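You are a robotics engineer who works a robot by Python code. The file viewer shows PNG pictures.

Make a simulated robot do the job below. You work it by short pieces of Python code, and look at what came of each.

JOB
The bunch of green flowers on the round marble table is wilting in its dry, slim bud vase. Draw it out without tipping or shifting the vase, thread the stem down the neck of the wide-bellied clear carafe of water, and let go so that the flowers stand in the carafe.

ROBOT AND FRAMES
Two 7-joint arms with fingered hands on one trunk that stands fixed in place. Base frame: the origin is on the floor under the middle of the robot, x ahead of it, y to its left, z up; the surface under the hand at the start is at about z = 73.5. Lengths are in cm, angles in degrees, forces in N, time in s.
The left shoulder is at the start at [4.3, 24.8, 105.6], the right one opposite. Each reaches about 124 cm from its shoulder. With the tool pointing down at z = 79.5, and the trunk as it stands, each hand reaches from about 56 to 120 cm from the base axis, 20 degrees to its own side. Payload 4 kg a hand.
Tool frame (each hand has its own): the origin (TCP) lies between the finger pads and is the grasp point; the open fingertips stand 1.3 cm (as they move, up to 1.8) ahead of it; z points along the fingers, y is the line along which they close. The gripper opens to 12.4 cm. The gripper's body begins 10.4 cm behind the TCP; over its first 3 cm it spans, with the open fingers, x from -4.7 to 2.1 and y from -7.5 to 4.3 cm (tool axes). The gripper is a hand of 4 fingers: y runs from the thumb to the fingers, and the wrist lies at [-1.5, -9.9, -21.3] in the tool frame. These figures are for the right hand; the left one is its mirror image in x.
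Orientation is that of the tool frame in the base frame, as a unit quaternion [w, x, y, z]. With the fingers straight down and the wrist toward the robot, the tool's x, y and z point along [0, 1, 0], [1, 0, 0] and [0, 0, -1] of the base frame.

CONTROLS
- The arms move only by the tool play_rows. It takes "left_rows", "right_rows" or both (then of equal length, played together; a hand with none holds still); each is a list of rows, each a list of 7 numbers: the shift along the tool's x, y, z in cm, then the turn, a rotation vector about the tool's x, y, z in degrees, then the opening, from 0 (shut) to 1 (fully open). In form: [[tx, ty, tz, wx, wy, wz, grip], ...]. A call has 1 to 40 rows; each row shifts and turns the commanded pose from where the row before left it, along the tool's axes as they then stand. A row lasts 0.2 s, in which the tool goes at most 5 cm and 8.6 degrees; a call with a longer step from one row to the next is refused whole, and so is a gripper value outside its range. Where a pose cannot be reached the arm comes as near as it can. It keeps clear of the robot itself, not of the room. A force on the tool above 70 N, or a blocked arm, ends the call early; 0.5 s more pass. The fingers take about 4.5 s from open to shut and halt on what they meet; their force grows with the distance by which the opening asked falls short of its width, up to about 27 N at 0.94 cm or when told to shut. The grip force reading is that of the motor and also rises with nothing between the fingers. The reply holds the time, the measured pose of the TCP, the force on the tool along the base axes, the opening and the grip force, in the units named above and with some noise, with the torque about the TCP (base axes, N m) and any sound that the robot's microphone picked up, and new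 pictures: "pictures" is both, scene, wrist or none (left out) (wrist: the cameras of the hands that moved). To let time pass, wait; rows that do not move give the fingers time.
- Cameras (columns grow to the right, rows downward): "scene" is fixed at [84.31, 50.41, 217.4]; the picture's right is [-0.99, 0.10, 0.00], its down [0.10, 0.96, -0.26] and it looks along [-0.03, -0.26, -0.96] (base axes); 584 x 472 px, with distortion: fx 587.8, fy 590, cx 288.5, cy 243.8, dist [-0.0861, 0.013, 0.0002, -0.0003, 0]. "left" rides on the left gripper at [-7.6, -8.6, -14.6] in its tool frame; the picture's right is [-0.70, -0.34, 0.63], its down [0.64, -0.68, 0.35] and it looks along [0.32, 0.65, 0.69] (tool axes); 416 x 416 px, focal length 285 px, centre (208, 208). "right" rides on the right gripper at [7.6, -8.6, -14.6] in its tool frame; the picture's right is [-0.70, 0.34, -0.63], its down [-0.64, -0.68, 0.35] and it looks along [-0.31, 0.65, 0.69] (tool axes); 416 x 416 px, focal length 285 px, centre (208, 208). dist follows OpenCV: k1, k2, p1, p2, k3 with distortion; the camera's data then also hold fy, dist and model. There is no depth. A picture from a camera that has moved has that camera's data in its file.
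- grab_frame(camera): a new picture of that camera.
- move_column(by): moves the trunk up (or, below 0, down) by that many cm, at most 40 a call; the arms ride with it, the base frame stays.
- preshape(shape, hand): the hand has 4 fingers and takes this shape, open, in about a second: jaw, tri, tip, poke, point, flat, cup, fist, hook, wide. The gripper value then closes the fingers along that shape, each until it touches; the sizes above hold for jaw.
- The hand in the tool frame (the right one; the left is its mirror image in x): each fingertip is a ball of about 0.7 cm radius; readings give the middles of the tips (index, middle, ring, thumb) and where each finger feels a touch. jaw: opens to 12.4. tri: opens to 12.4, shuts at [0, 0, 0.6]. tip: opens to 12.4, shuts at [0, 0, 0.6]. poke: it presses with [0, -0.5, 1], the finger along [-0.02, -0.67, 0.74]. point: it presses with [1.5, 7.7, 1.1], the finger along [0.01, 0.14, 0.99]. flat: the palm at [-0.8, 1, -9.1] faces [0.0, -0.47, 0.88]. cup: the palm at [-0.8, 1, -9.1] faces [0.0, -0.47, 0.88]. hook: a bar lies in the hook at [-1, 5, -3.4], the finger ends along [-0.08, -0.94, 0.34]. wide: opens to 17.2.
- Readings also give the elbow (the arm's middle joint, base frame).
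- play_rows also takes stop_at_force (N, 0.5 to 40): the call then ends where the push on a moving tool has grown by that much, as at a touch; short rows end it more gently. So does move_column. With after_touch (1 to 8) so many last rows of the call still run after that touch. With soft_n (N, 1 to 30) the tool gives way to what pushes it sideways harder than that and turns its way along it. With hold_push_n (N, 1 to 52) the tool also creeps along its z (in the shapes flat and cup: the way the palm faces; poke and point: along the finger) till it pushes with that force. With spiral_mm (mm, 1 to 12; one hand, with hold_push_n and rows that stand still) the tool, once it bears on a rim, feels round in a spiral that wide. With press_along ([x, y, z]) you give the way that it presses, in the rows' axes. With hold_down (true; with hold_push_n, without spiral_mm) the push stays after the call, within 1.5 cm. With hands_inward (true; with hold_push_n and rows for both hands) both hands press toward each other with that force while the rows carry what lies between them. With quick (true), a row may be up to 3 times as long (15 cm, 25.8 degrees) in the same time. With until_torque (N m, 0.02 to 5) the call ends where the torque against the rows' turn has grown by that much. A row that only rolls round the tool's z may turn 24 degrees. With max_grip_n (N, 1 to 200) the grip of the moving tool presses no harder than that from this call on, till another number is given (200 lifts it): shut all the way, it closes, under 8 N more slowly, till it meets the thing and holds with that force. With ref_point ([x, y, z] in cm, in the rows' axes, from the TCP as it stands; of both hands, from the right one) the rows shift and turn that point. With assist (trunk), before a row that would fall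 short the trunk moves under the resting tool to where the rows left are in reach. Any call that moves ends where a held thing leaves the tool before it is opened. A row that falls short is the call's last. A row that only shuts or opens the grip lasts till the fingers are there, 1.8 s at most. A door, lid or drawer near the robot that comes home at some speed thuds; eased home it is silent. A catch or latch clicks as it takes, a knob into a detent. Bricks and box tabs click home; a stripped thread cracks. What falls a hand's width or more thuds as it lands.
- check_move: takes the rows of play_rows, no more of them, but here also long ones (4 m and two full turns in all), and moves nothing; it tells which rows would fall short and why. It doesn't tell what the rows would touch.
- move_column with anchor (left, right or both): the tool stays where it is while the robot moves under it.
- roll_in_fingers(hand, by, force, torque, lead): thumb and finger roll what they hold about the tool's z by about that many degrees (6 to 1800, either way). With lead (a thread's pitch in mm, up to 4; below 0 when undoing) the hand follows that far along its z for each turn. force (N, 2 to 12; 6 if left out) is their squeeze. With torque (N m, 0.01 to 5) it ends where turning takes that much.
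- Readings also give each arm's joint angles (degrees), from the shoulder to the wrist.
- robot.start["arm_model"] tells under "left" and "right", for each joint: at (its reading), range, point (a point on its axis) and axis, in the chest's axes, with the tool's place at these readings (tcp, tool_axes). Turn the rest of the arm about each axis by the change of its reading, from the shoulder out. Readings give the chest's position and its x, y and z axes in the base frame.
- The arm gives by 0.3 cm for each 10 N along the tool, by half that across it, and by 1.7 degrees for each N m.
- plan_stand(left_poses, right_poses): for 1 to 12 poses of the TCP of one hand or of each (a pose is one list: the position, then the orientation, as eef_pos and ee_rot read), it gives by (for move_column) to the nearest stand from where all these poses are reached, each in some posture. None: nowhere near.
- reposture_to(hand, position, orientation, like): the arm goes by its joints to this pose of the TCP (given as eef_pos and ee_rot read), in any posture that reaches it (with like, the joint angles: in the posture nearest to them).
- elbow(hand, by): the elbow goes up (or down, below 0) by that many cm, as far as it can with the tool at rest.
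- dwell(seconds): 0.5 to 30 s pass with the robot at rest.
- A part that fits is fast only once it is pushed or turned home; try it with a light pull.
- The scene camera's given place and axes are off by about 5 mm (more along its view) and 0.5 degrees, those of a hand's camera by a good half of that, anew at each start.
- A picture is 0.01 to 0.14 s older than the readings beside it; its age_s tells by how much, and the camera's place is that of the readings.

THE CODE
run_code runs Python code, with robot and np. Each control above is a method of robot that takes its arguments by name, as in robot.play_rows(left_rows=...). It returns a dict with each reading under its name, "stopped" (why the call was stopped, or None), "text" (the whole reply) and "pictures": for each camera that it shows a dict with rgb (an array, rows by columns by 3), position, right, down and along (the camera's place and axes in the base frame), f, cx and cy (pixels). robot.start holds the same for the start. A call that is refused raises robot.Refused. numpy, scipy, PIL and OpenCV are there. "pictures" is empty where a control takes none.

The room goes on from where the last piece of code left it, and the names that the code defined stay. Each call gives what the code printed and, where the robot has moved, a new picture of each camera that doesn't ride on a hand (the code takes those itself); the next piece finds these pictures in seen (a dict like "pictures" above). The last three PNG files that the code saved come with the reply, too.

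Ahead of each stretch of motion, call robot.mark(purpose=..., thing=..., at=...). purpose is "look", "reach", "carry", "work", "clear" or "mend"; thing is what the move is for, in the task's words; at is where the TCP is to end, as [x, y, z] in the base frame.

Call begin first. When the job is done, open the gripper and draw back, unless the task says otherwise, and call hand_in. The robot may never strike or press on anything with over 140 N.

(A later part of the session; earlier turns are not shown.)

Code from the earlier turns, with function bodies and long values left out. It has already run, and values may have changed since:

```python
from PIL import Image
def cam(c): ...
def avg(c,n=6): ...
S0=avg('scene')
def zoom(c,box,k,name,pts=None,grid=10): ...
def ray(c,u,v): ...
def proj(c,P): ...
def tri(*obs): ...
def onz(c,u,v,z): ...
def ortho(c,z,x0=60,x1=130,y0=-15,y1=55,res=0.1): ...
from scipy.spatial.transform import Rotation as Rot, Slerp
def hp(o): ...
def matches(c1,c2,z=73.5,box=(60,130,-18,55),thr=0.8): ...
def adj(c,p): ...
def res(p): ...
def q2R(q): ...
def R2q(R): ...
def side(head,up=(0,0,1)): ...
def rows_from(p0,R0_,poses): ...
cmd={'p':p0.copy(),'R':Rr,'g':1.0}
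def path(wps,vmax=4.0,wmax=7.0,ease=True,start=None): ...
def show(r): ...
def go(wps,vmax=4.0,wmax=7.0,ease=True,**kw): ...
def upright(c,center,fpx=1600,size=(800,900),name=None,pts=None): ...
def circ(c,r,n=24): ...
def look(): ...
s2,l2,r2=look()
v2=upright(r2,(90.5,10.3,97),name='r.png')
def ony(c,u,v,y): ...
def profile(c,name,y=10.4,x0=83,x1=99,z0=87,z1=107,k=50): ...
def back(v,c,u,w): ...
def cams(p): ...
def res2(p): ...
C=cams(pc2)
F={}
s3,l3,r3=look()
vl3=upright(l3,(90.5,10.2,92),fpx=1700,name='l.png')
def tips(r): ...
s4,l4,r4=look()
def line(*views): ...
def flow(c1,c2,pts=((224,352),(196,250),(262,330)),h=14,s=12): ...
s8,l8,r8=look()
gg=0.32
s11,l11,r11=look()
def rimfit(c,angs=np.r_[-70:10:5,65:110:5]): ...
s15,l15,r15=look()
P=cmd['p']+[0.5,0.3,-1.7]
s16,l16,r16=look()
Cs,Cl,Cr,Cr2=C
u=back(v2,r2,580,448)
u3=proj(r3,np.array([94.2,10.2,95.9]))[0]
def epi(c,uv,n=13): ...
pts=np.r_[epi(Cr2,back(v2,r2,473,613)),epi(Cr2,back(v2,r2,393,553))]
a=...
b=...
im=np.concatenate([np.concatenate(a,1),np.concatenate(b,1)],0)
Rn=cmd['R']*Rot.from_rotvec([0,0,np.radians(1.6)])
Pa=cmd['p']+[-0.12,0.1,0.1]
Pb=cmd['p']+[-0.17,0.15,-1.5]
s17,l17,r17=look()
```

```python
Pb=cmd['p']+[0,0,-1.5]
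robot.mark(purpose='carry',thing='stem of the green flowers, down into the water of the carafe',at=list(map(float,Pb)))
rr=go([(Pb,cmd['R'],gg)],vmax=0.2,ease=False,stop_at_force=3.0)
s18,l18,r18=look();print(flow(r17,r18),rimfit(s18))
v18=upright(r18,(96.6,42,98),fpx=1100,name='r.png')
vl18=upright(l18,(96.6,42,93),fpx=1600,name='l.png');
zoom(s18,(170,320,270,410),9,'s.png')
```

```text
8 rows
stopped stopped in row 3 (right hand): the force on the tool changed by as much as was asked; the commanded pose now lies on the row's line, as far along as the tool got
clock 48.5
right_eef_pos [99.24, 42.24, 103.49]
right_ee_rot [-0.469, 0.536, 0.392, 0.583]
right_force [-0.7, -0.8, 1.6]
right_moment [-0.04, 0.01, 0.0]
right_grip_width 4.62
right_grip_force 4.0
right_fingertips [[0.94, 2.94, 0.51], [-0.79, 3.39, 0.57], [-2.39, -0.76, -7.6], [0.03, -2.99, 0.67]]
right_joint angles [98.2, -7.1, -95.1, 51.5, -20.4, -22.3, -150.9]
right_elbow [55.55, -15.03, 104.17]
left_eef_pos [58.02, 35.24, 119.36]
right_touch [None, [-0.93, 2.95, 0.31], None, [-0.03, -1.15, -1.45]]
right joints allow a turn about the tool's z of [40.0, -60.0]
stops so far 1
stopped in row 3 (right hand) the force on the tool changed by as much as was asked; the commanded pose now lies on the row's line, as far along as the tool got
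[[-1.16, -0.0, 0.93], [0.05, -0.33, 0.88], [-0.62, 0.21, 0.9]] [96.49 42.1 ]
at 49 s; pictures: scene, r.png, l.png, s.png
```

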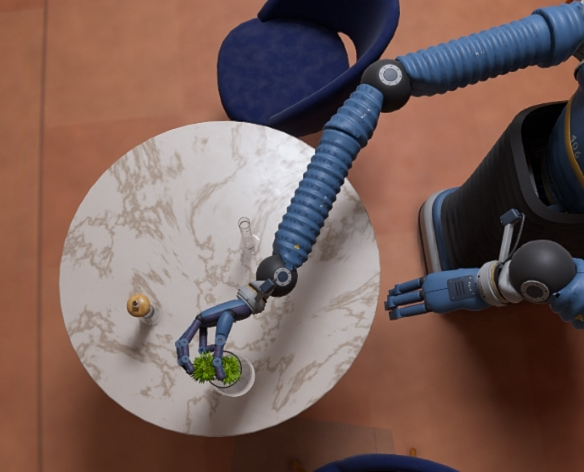

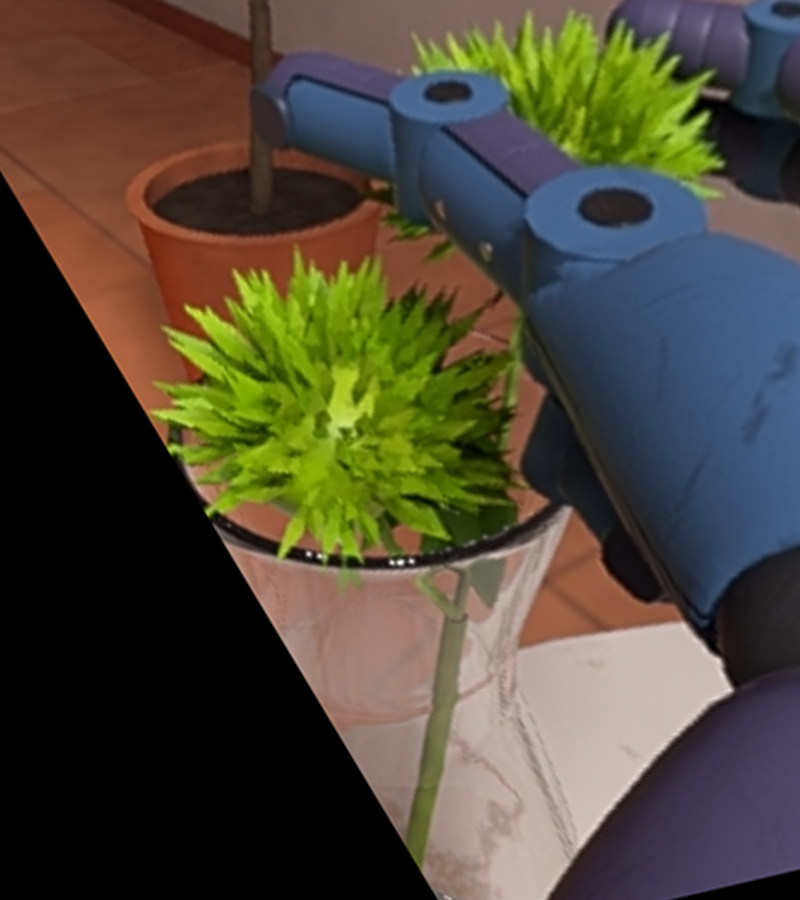

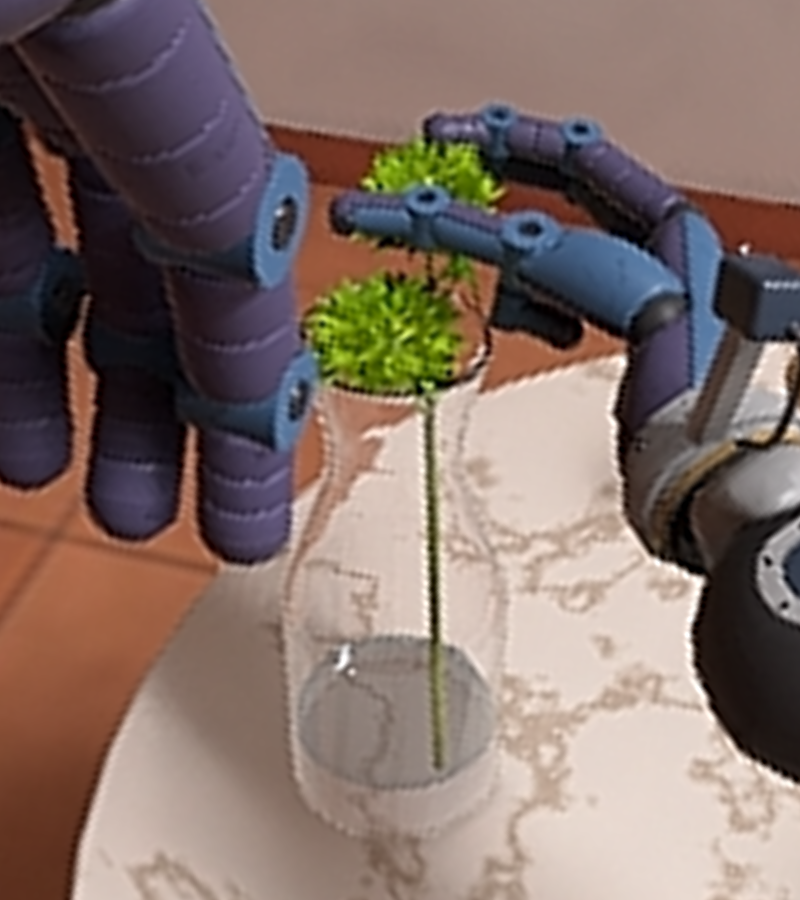

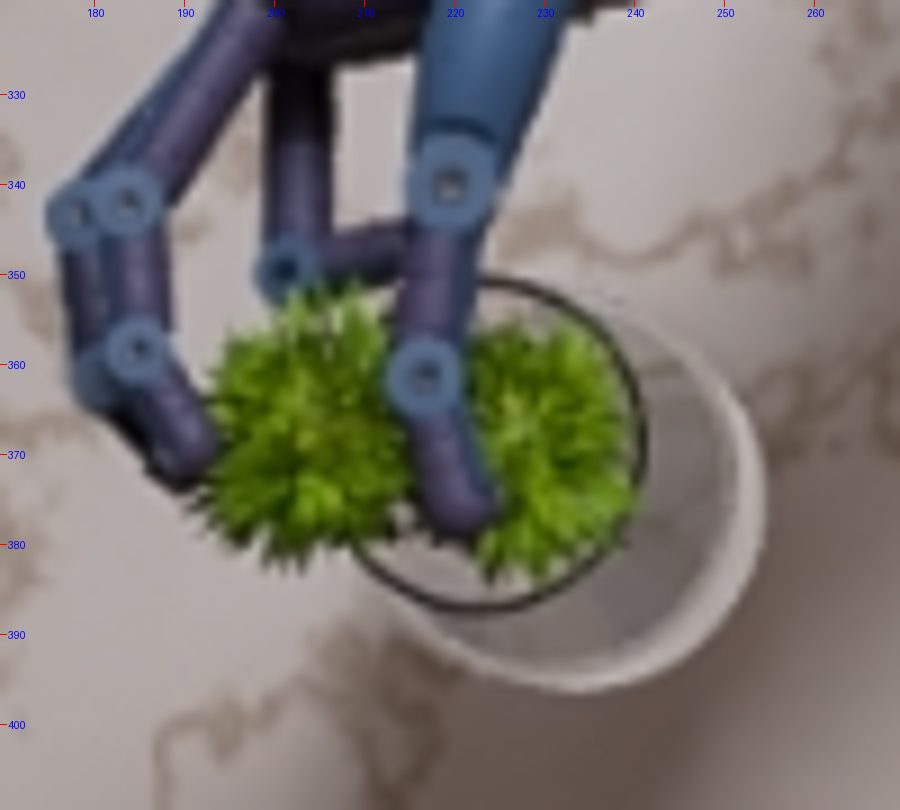

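```python
robot.mark(purpose='clear',thing='bunch of green flowers',at=list(map(float,cmd['p'])))
rr=robot.play_rows(right_rows=[[0,0,0,0,0,0,g] for g in (0.45,0.6,0.75)]);cmd['g']=0.75;show(rr)
s19,l19,r19=look();print(rimfit(s19))
v19=upright(r19,(96.6,42,98),fpx=1100,name='r.png')
vl19=upright(l19,(96.6,42,93),fpx=1600,name='l.png');
zoom(s19,(160,320,270,410),9,'s.png')
```

```text
stopped None
clock 51.0
right_eef_pos [99.25, 42.24, 103.45]
right_ee_rot [-0.469, 0.536, 0.392, 0.583]
right_force [-0.6, 0.1, -0.1]
right_moment [-0.01, -0.01, 0.02]
right_grip_width 9.02
right_grip_force 0.1
right_fingertips [[0.89, 5.27, 0.55], [-0.8, 5.26, 0.55], [-2.41, -0.99, -6.7], [-0.02, -5.46, 0.47]]
right_joint angles [98.1, -7.1, -95.0, 51.5, -20.6, -22.4, -150.8]
right_elbow [55.55, -15.03, 104.17]
left_eef_pos [58.02, 35.23, 119.37]
left_mean force [-0.2, 0.03, 0.05]
right_mean force [-0.04, 0.13, 0.39]
right joints allow a turn about the tool's z of [40.0, -60.0]
stops so far 1
[96.49 42.09]
at 51 s; pictures: scene, r.png, l.png, s.png
```

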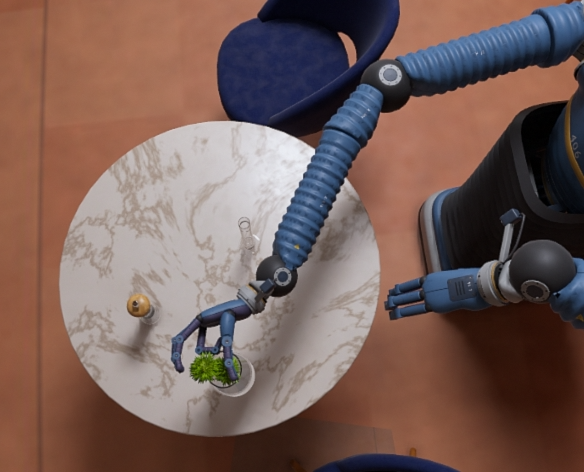

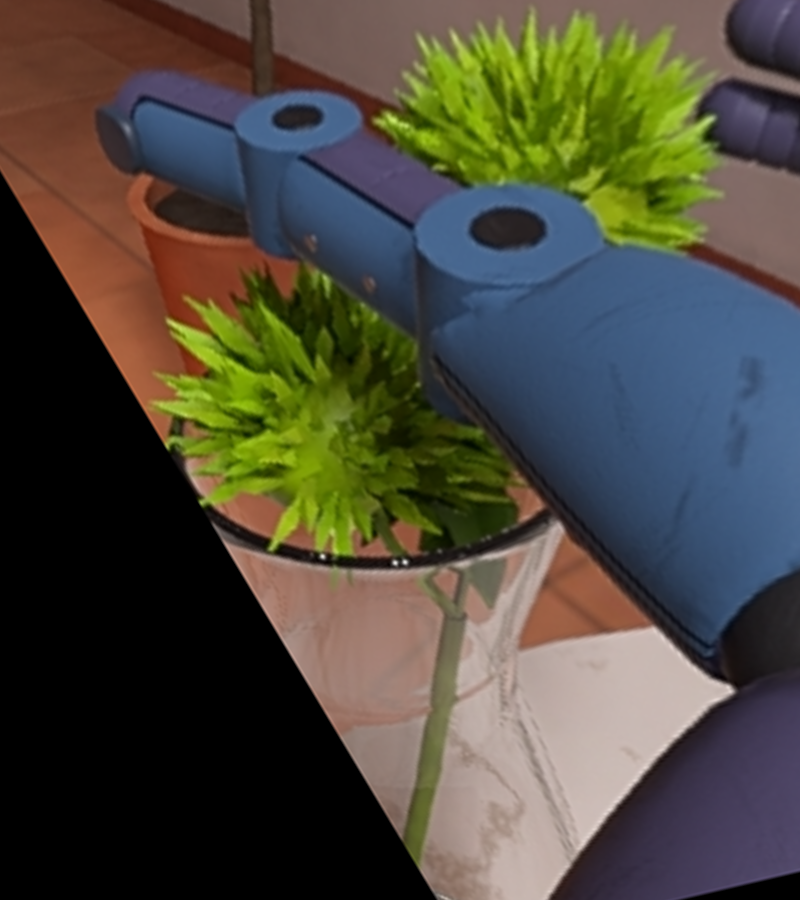

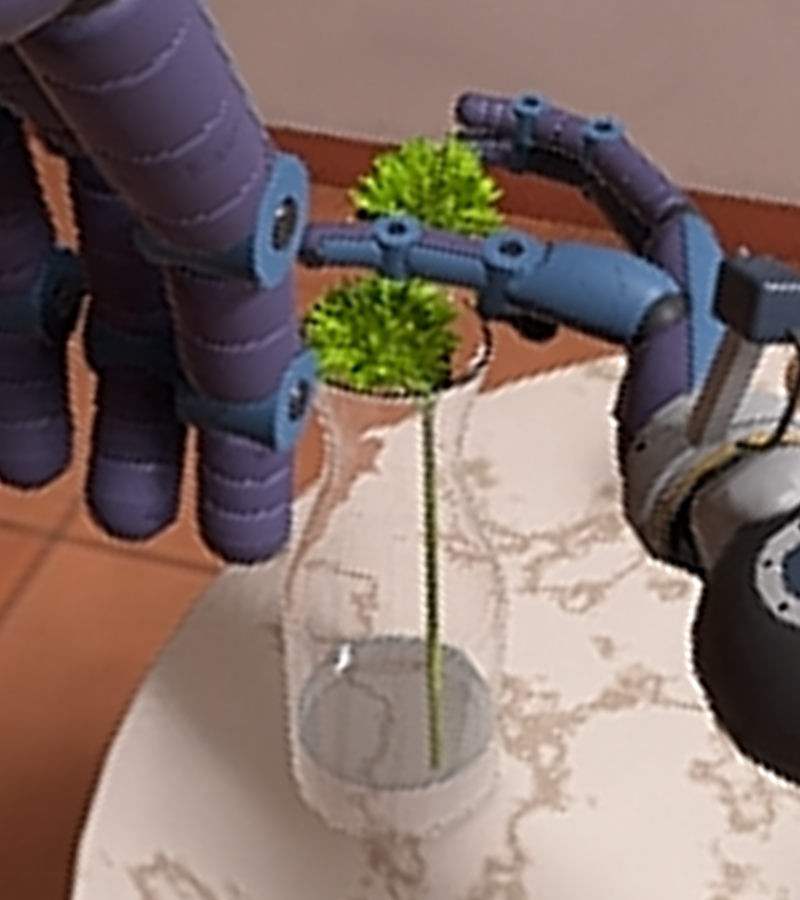

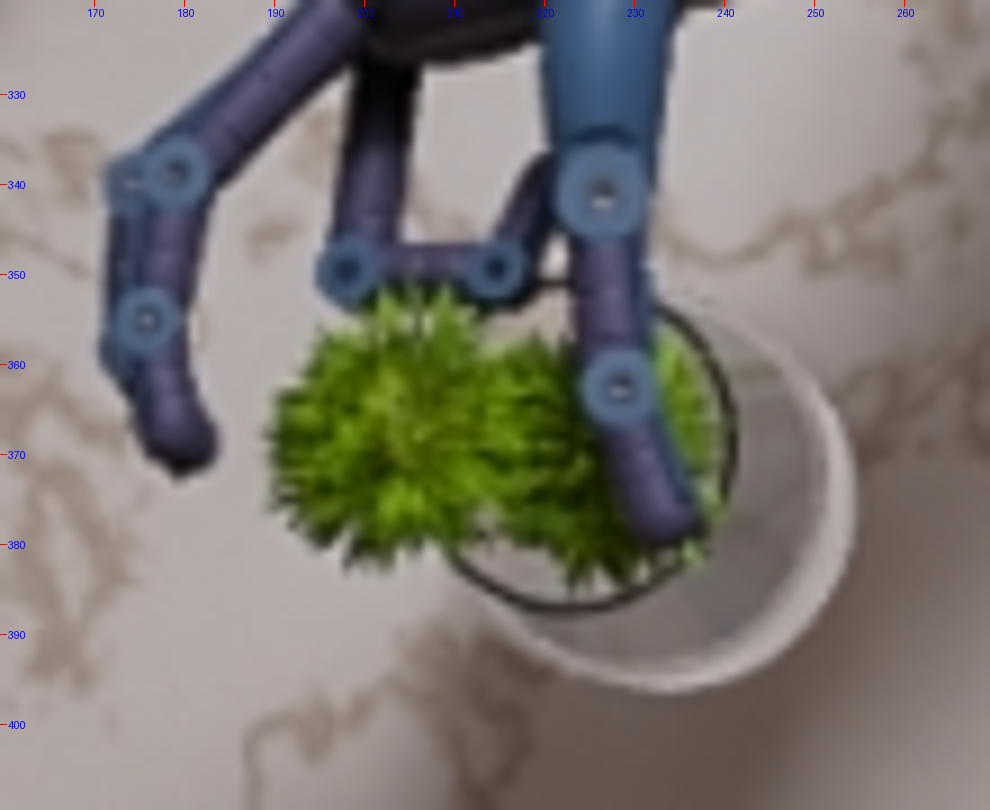

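```python
Pe=cmd['p']+[-4.5,-13,7]
robot.mark(purpose='clear',thing='bunch of green flowers',at=list(map(float,Pe)))
rr=go([(cmd['p']+[-1.2,-4,1.8],cmd['R'],0.85),(Pe,side(75),1.0)],vmax=2.6)
s20,l20,r20=look();print(rimfit(s20))
v20=upright(r20,(96.6,42,90),fpx=1100,name='r.png')
vl20=upright(l20,(96.6,42,93),fpx=1600)
vv=upright(l20,(90.5,10.2,92),fpx=1700)
Image.fromarray(np.concatenate([vl20['rgb'][:,150:650],vv['rgb'][:,250:550],vl3['rgb'][:,250:550]],1)).save('l.png')
a=np.concatenate([S0['rgb'][180:420,110:290],s20['rgb'][180:420,110:290]],1)
Image.fromarray(a).resize((1260,840),Image.LANCZOS).save('s.png')
```

```text
8 rows
stopped None
clock 52.9
right_eef_pos [94.46, 29.03, 110.28]
right_ee_rot [-0.433, 0.561, 0.429, 0.561]
right_force [0.2, -0.5, -0.4]
right_moment [0.0, -0.02, 0.0]
right_grip_width 12.42
right_grip_force 0.0
right_fingertips [[0.83, 6.85, 0.44], [-0.91, 6.88, 0.44], [-2.41, -0.99, -6.7], [0.04, -6.8, 0.22]]
right_joint angles [114.0, 9.7, -107.9, 77.3, -5.0, -27.9, -154.4]
right_elbow [54.72, -30.19, 117.73]
left_eef_pos [58.02, 35.24, 119.36]
right joints allow a turn about the tool's z of [50.0, -160.0]
stops so far 1
[96.49 42.1 ]
at 53 s; pictures: scene, r.png, l.png, s.png
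```

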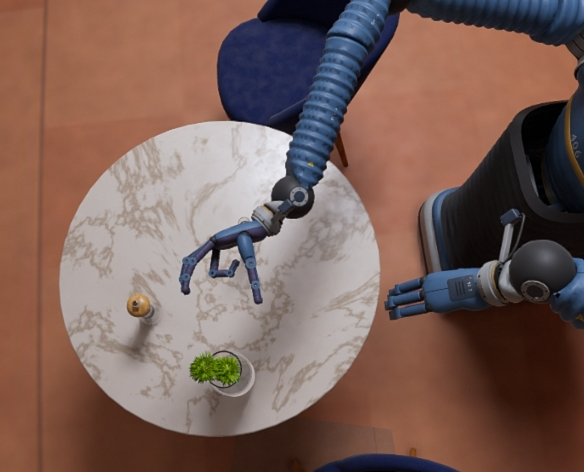

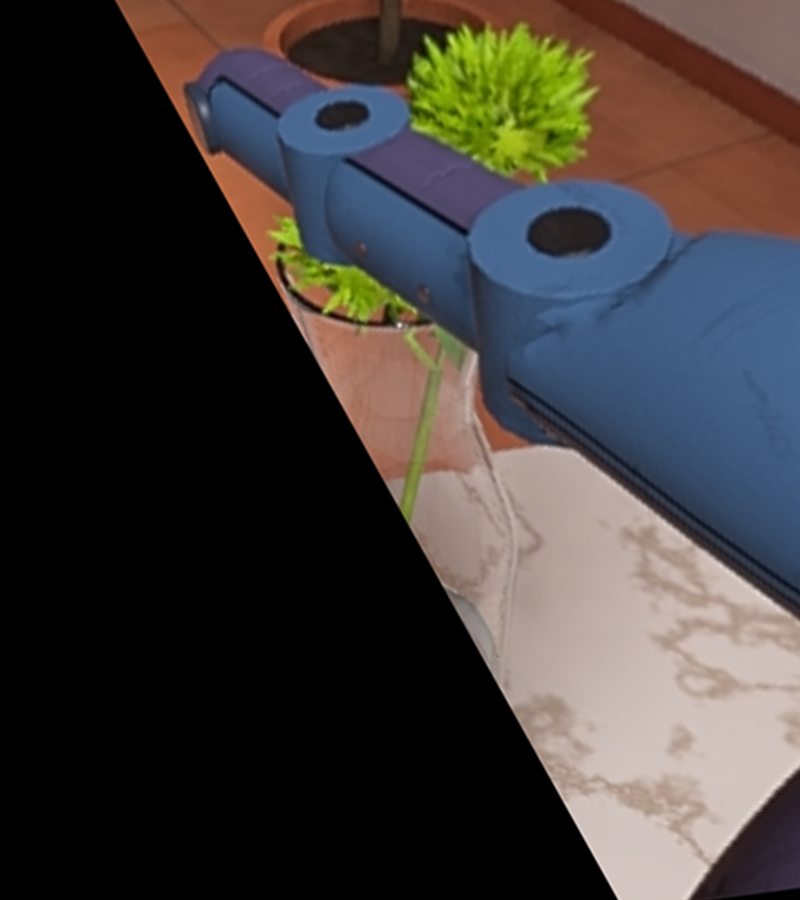

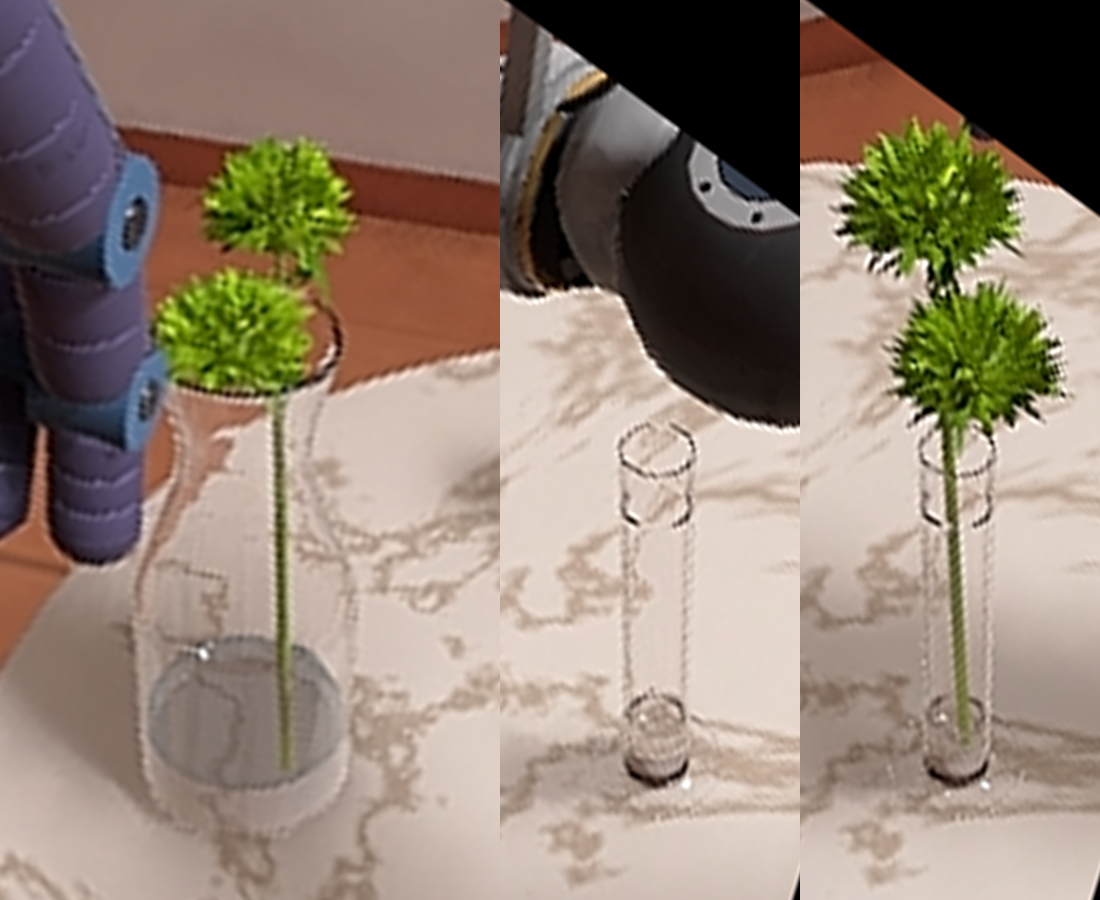

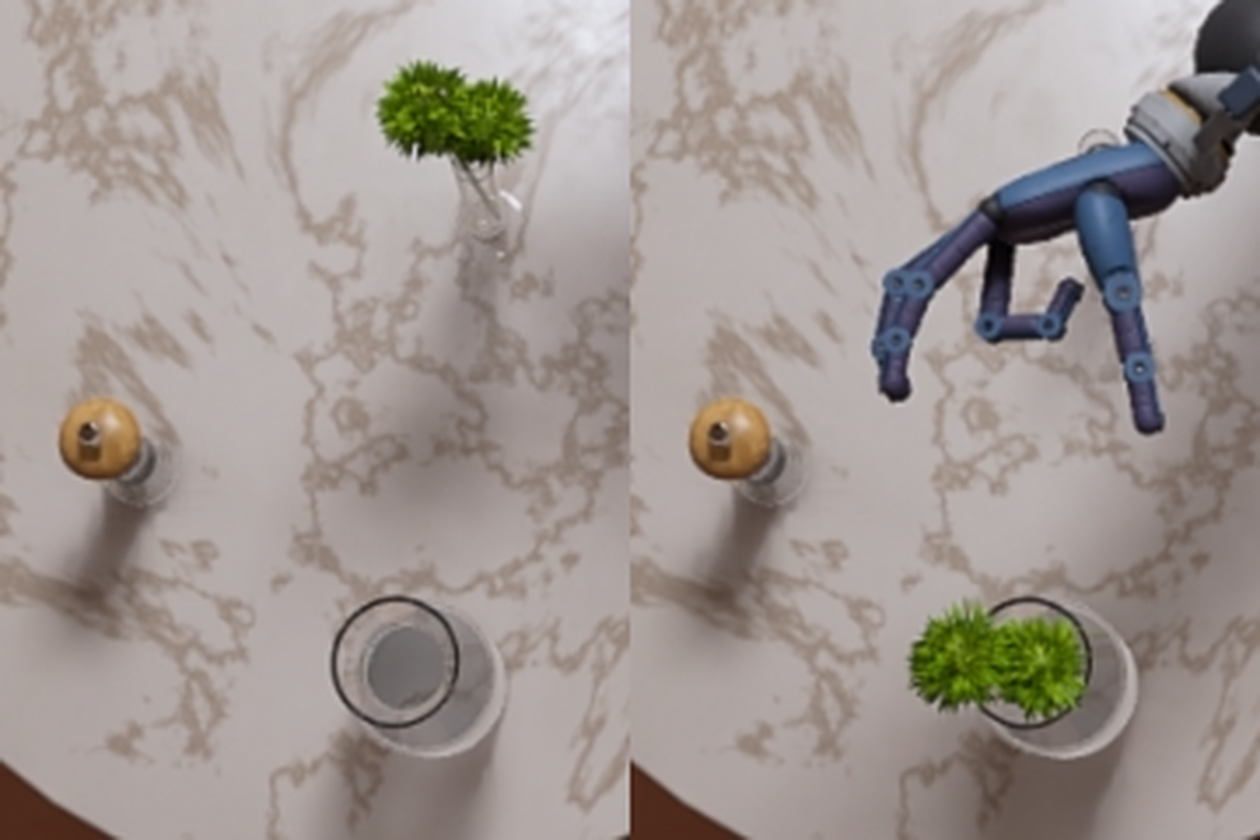

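```python
Af,e=tri((vl20,430,196),(s20,204,367),(v20,502,102));print('A',Af,e)
Lb=np.linalg.norm(np.array([92.15,10.25,101.72])-F['end'])
o,d=ray(vl20,436,770);t=np.arange(60,90,.02);Ef=o+d*t[np.argmin(np.abs(np.linalg.norm(o+t[:,None]*d-Af,axis=1)-Lb))]
print('end by length',Ef.round(2),'lean',np.degrees(np.arccos((Af-Ef)[2]/Lb)).round(1))
ln=line((vl20,(427,410),(436,765)),(v20,(434,378),(406,515)))
print('end by two views',min((ln(z) for z in np.arange(74,82,.05)),key=lambda P:np.linalg.norm(proj(vl20,P)[0]-[436,770])))
print('nearest tip to bloom centre',np.linalg.norm(tips(rr)-Af,axis=1).min())
```

```text
A [ 99.74  41.68 102.89] [0.13 0.06 0.11]
end by length [92.89 39.23 78.28] lean 16.5
end by two views [93.29 39.33 77.8 ]
nearest tip to bloom centre 15.479445701854509
at 53 s; pictures: none, as the robot has not moved
```

Request:
hand_in()

```text
Handed in.
```

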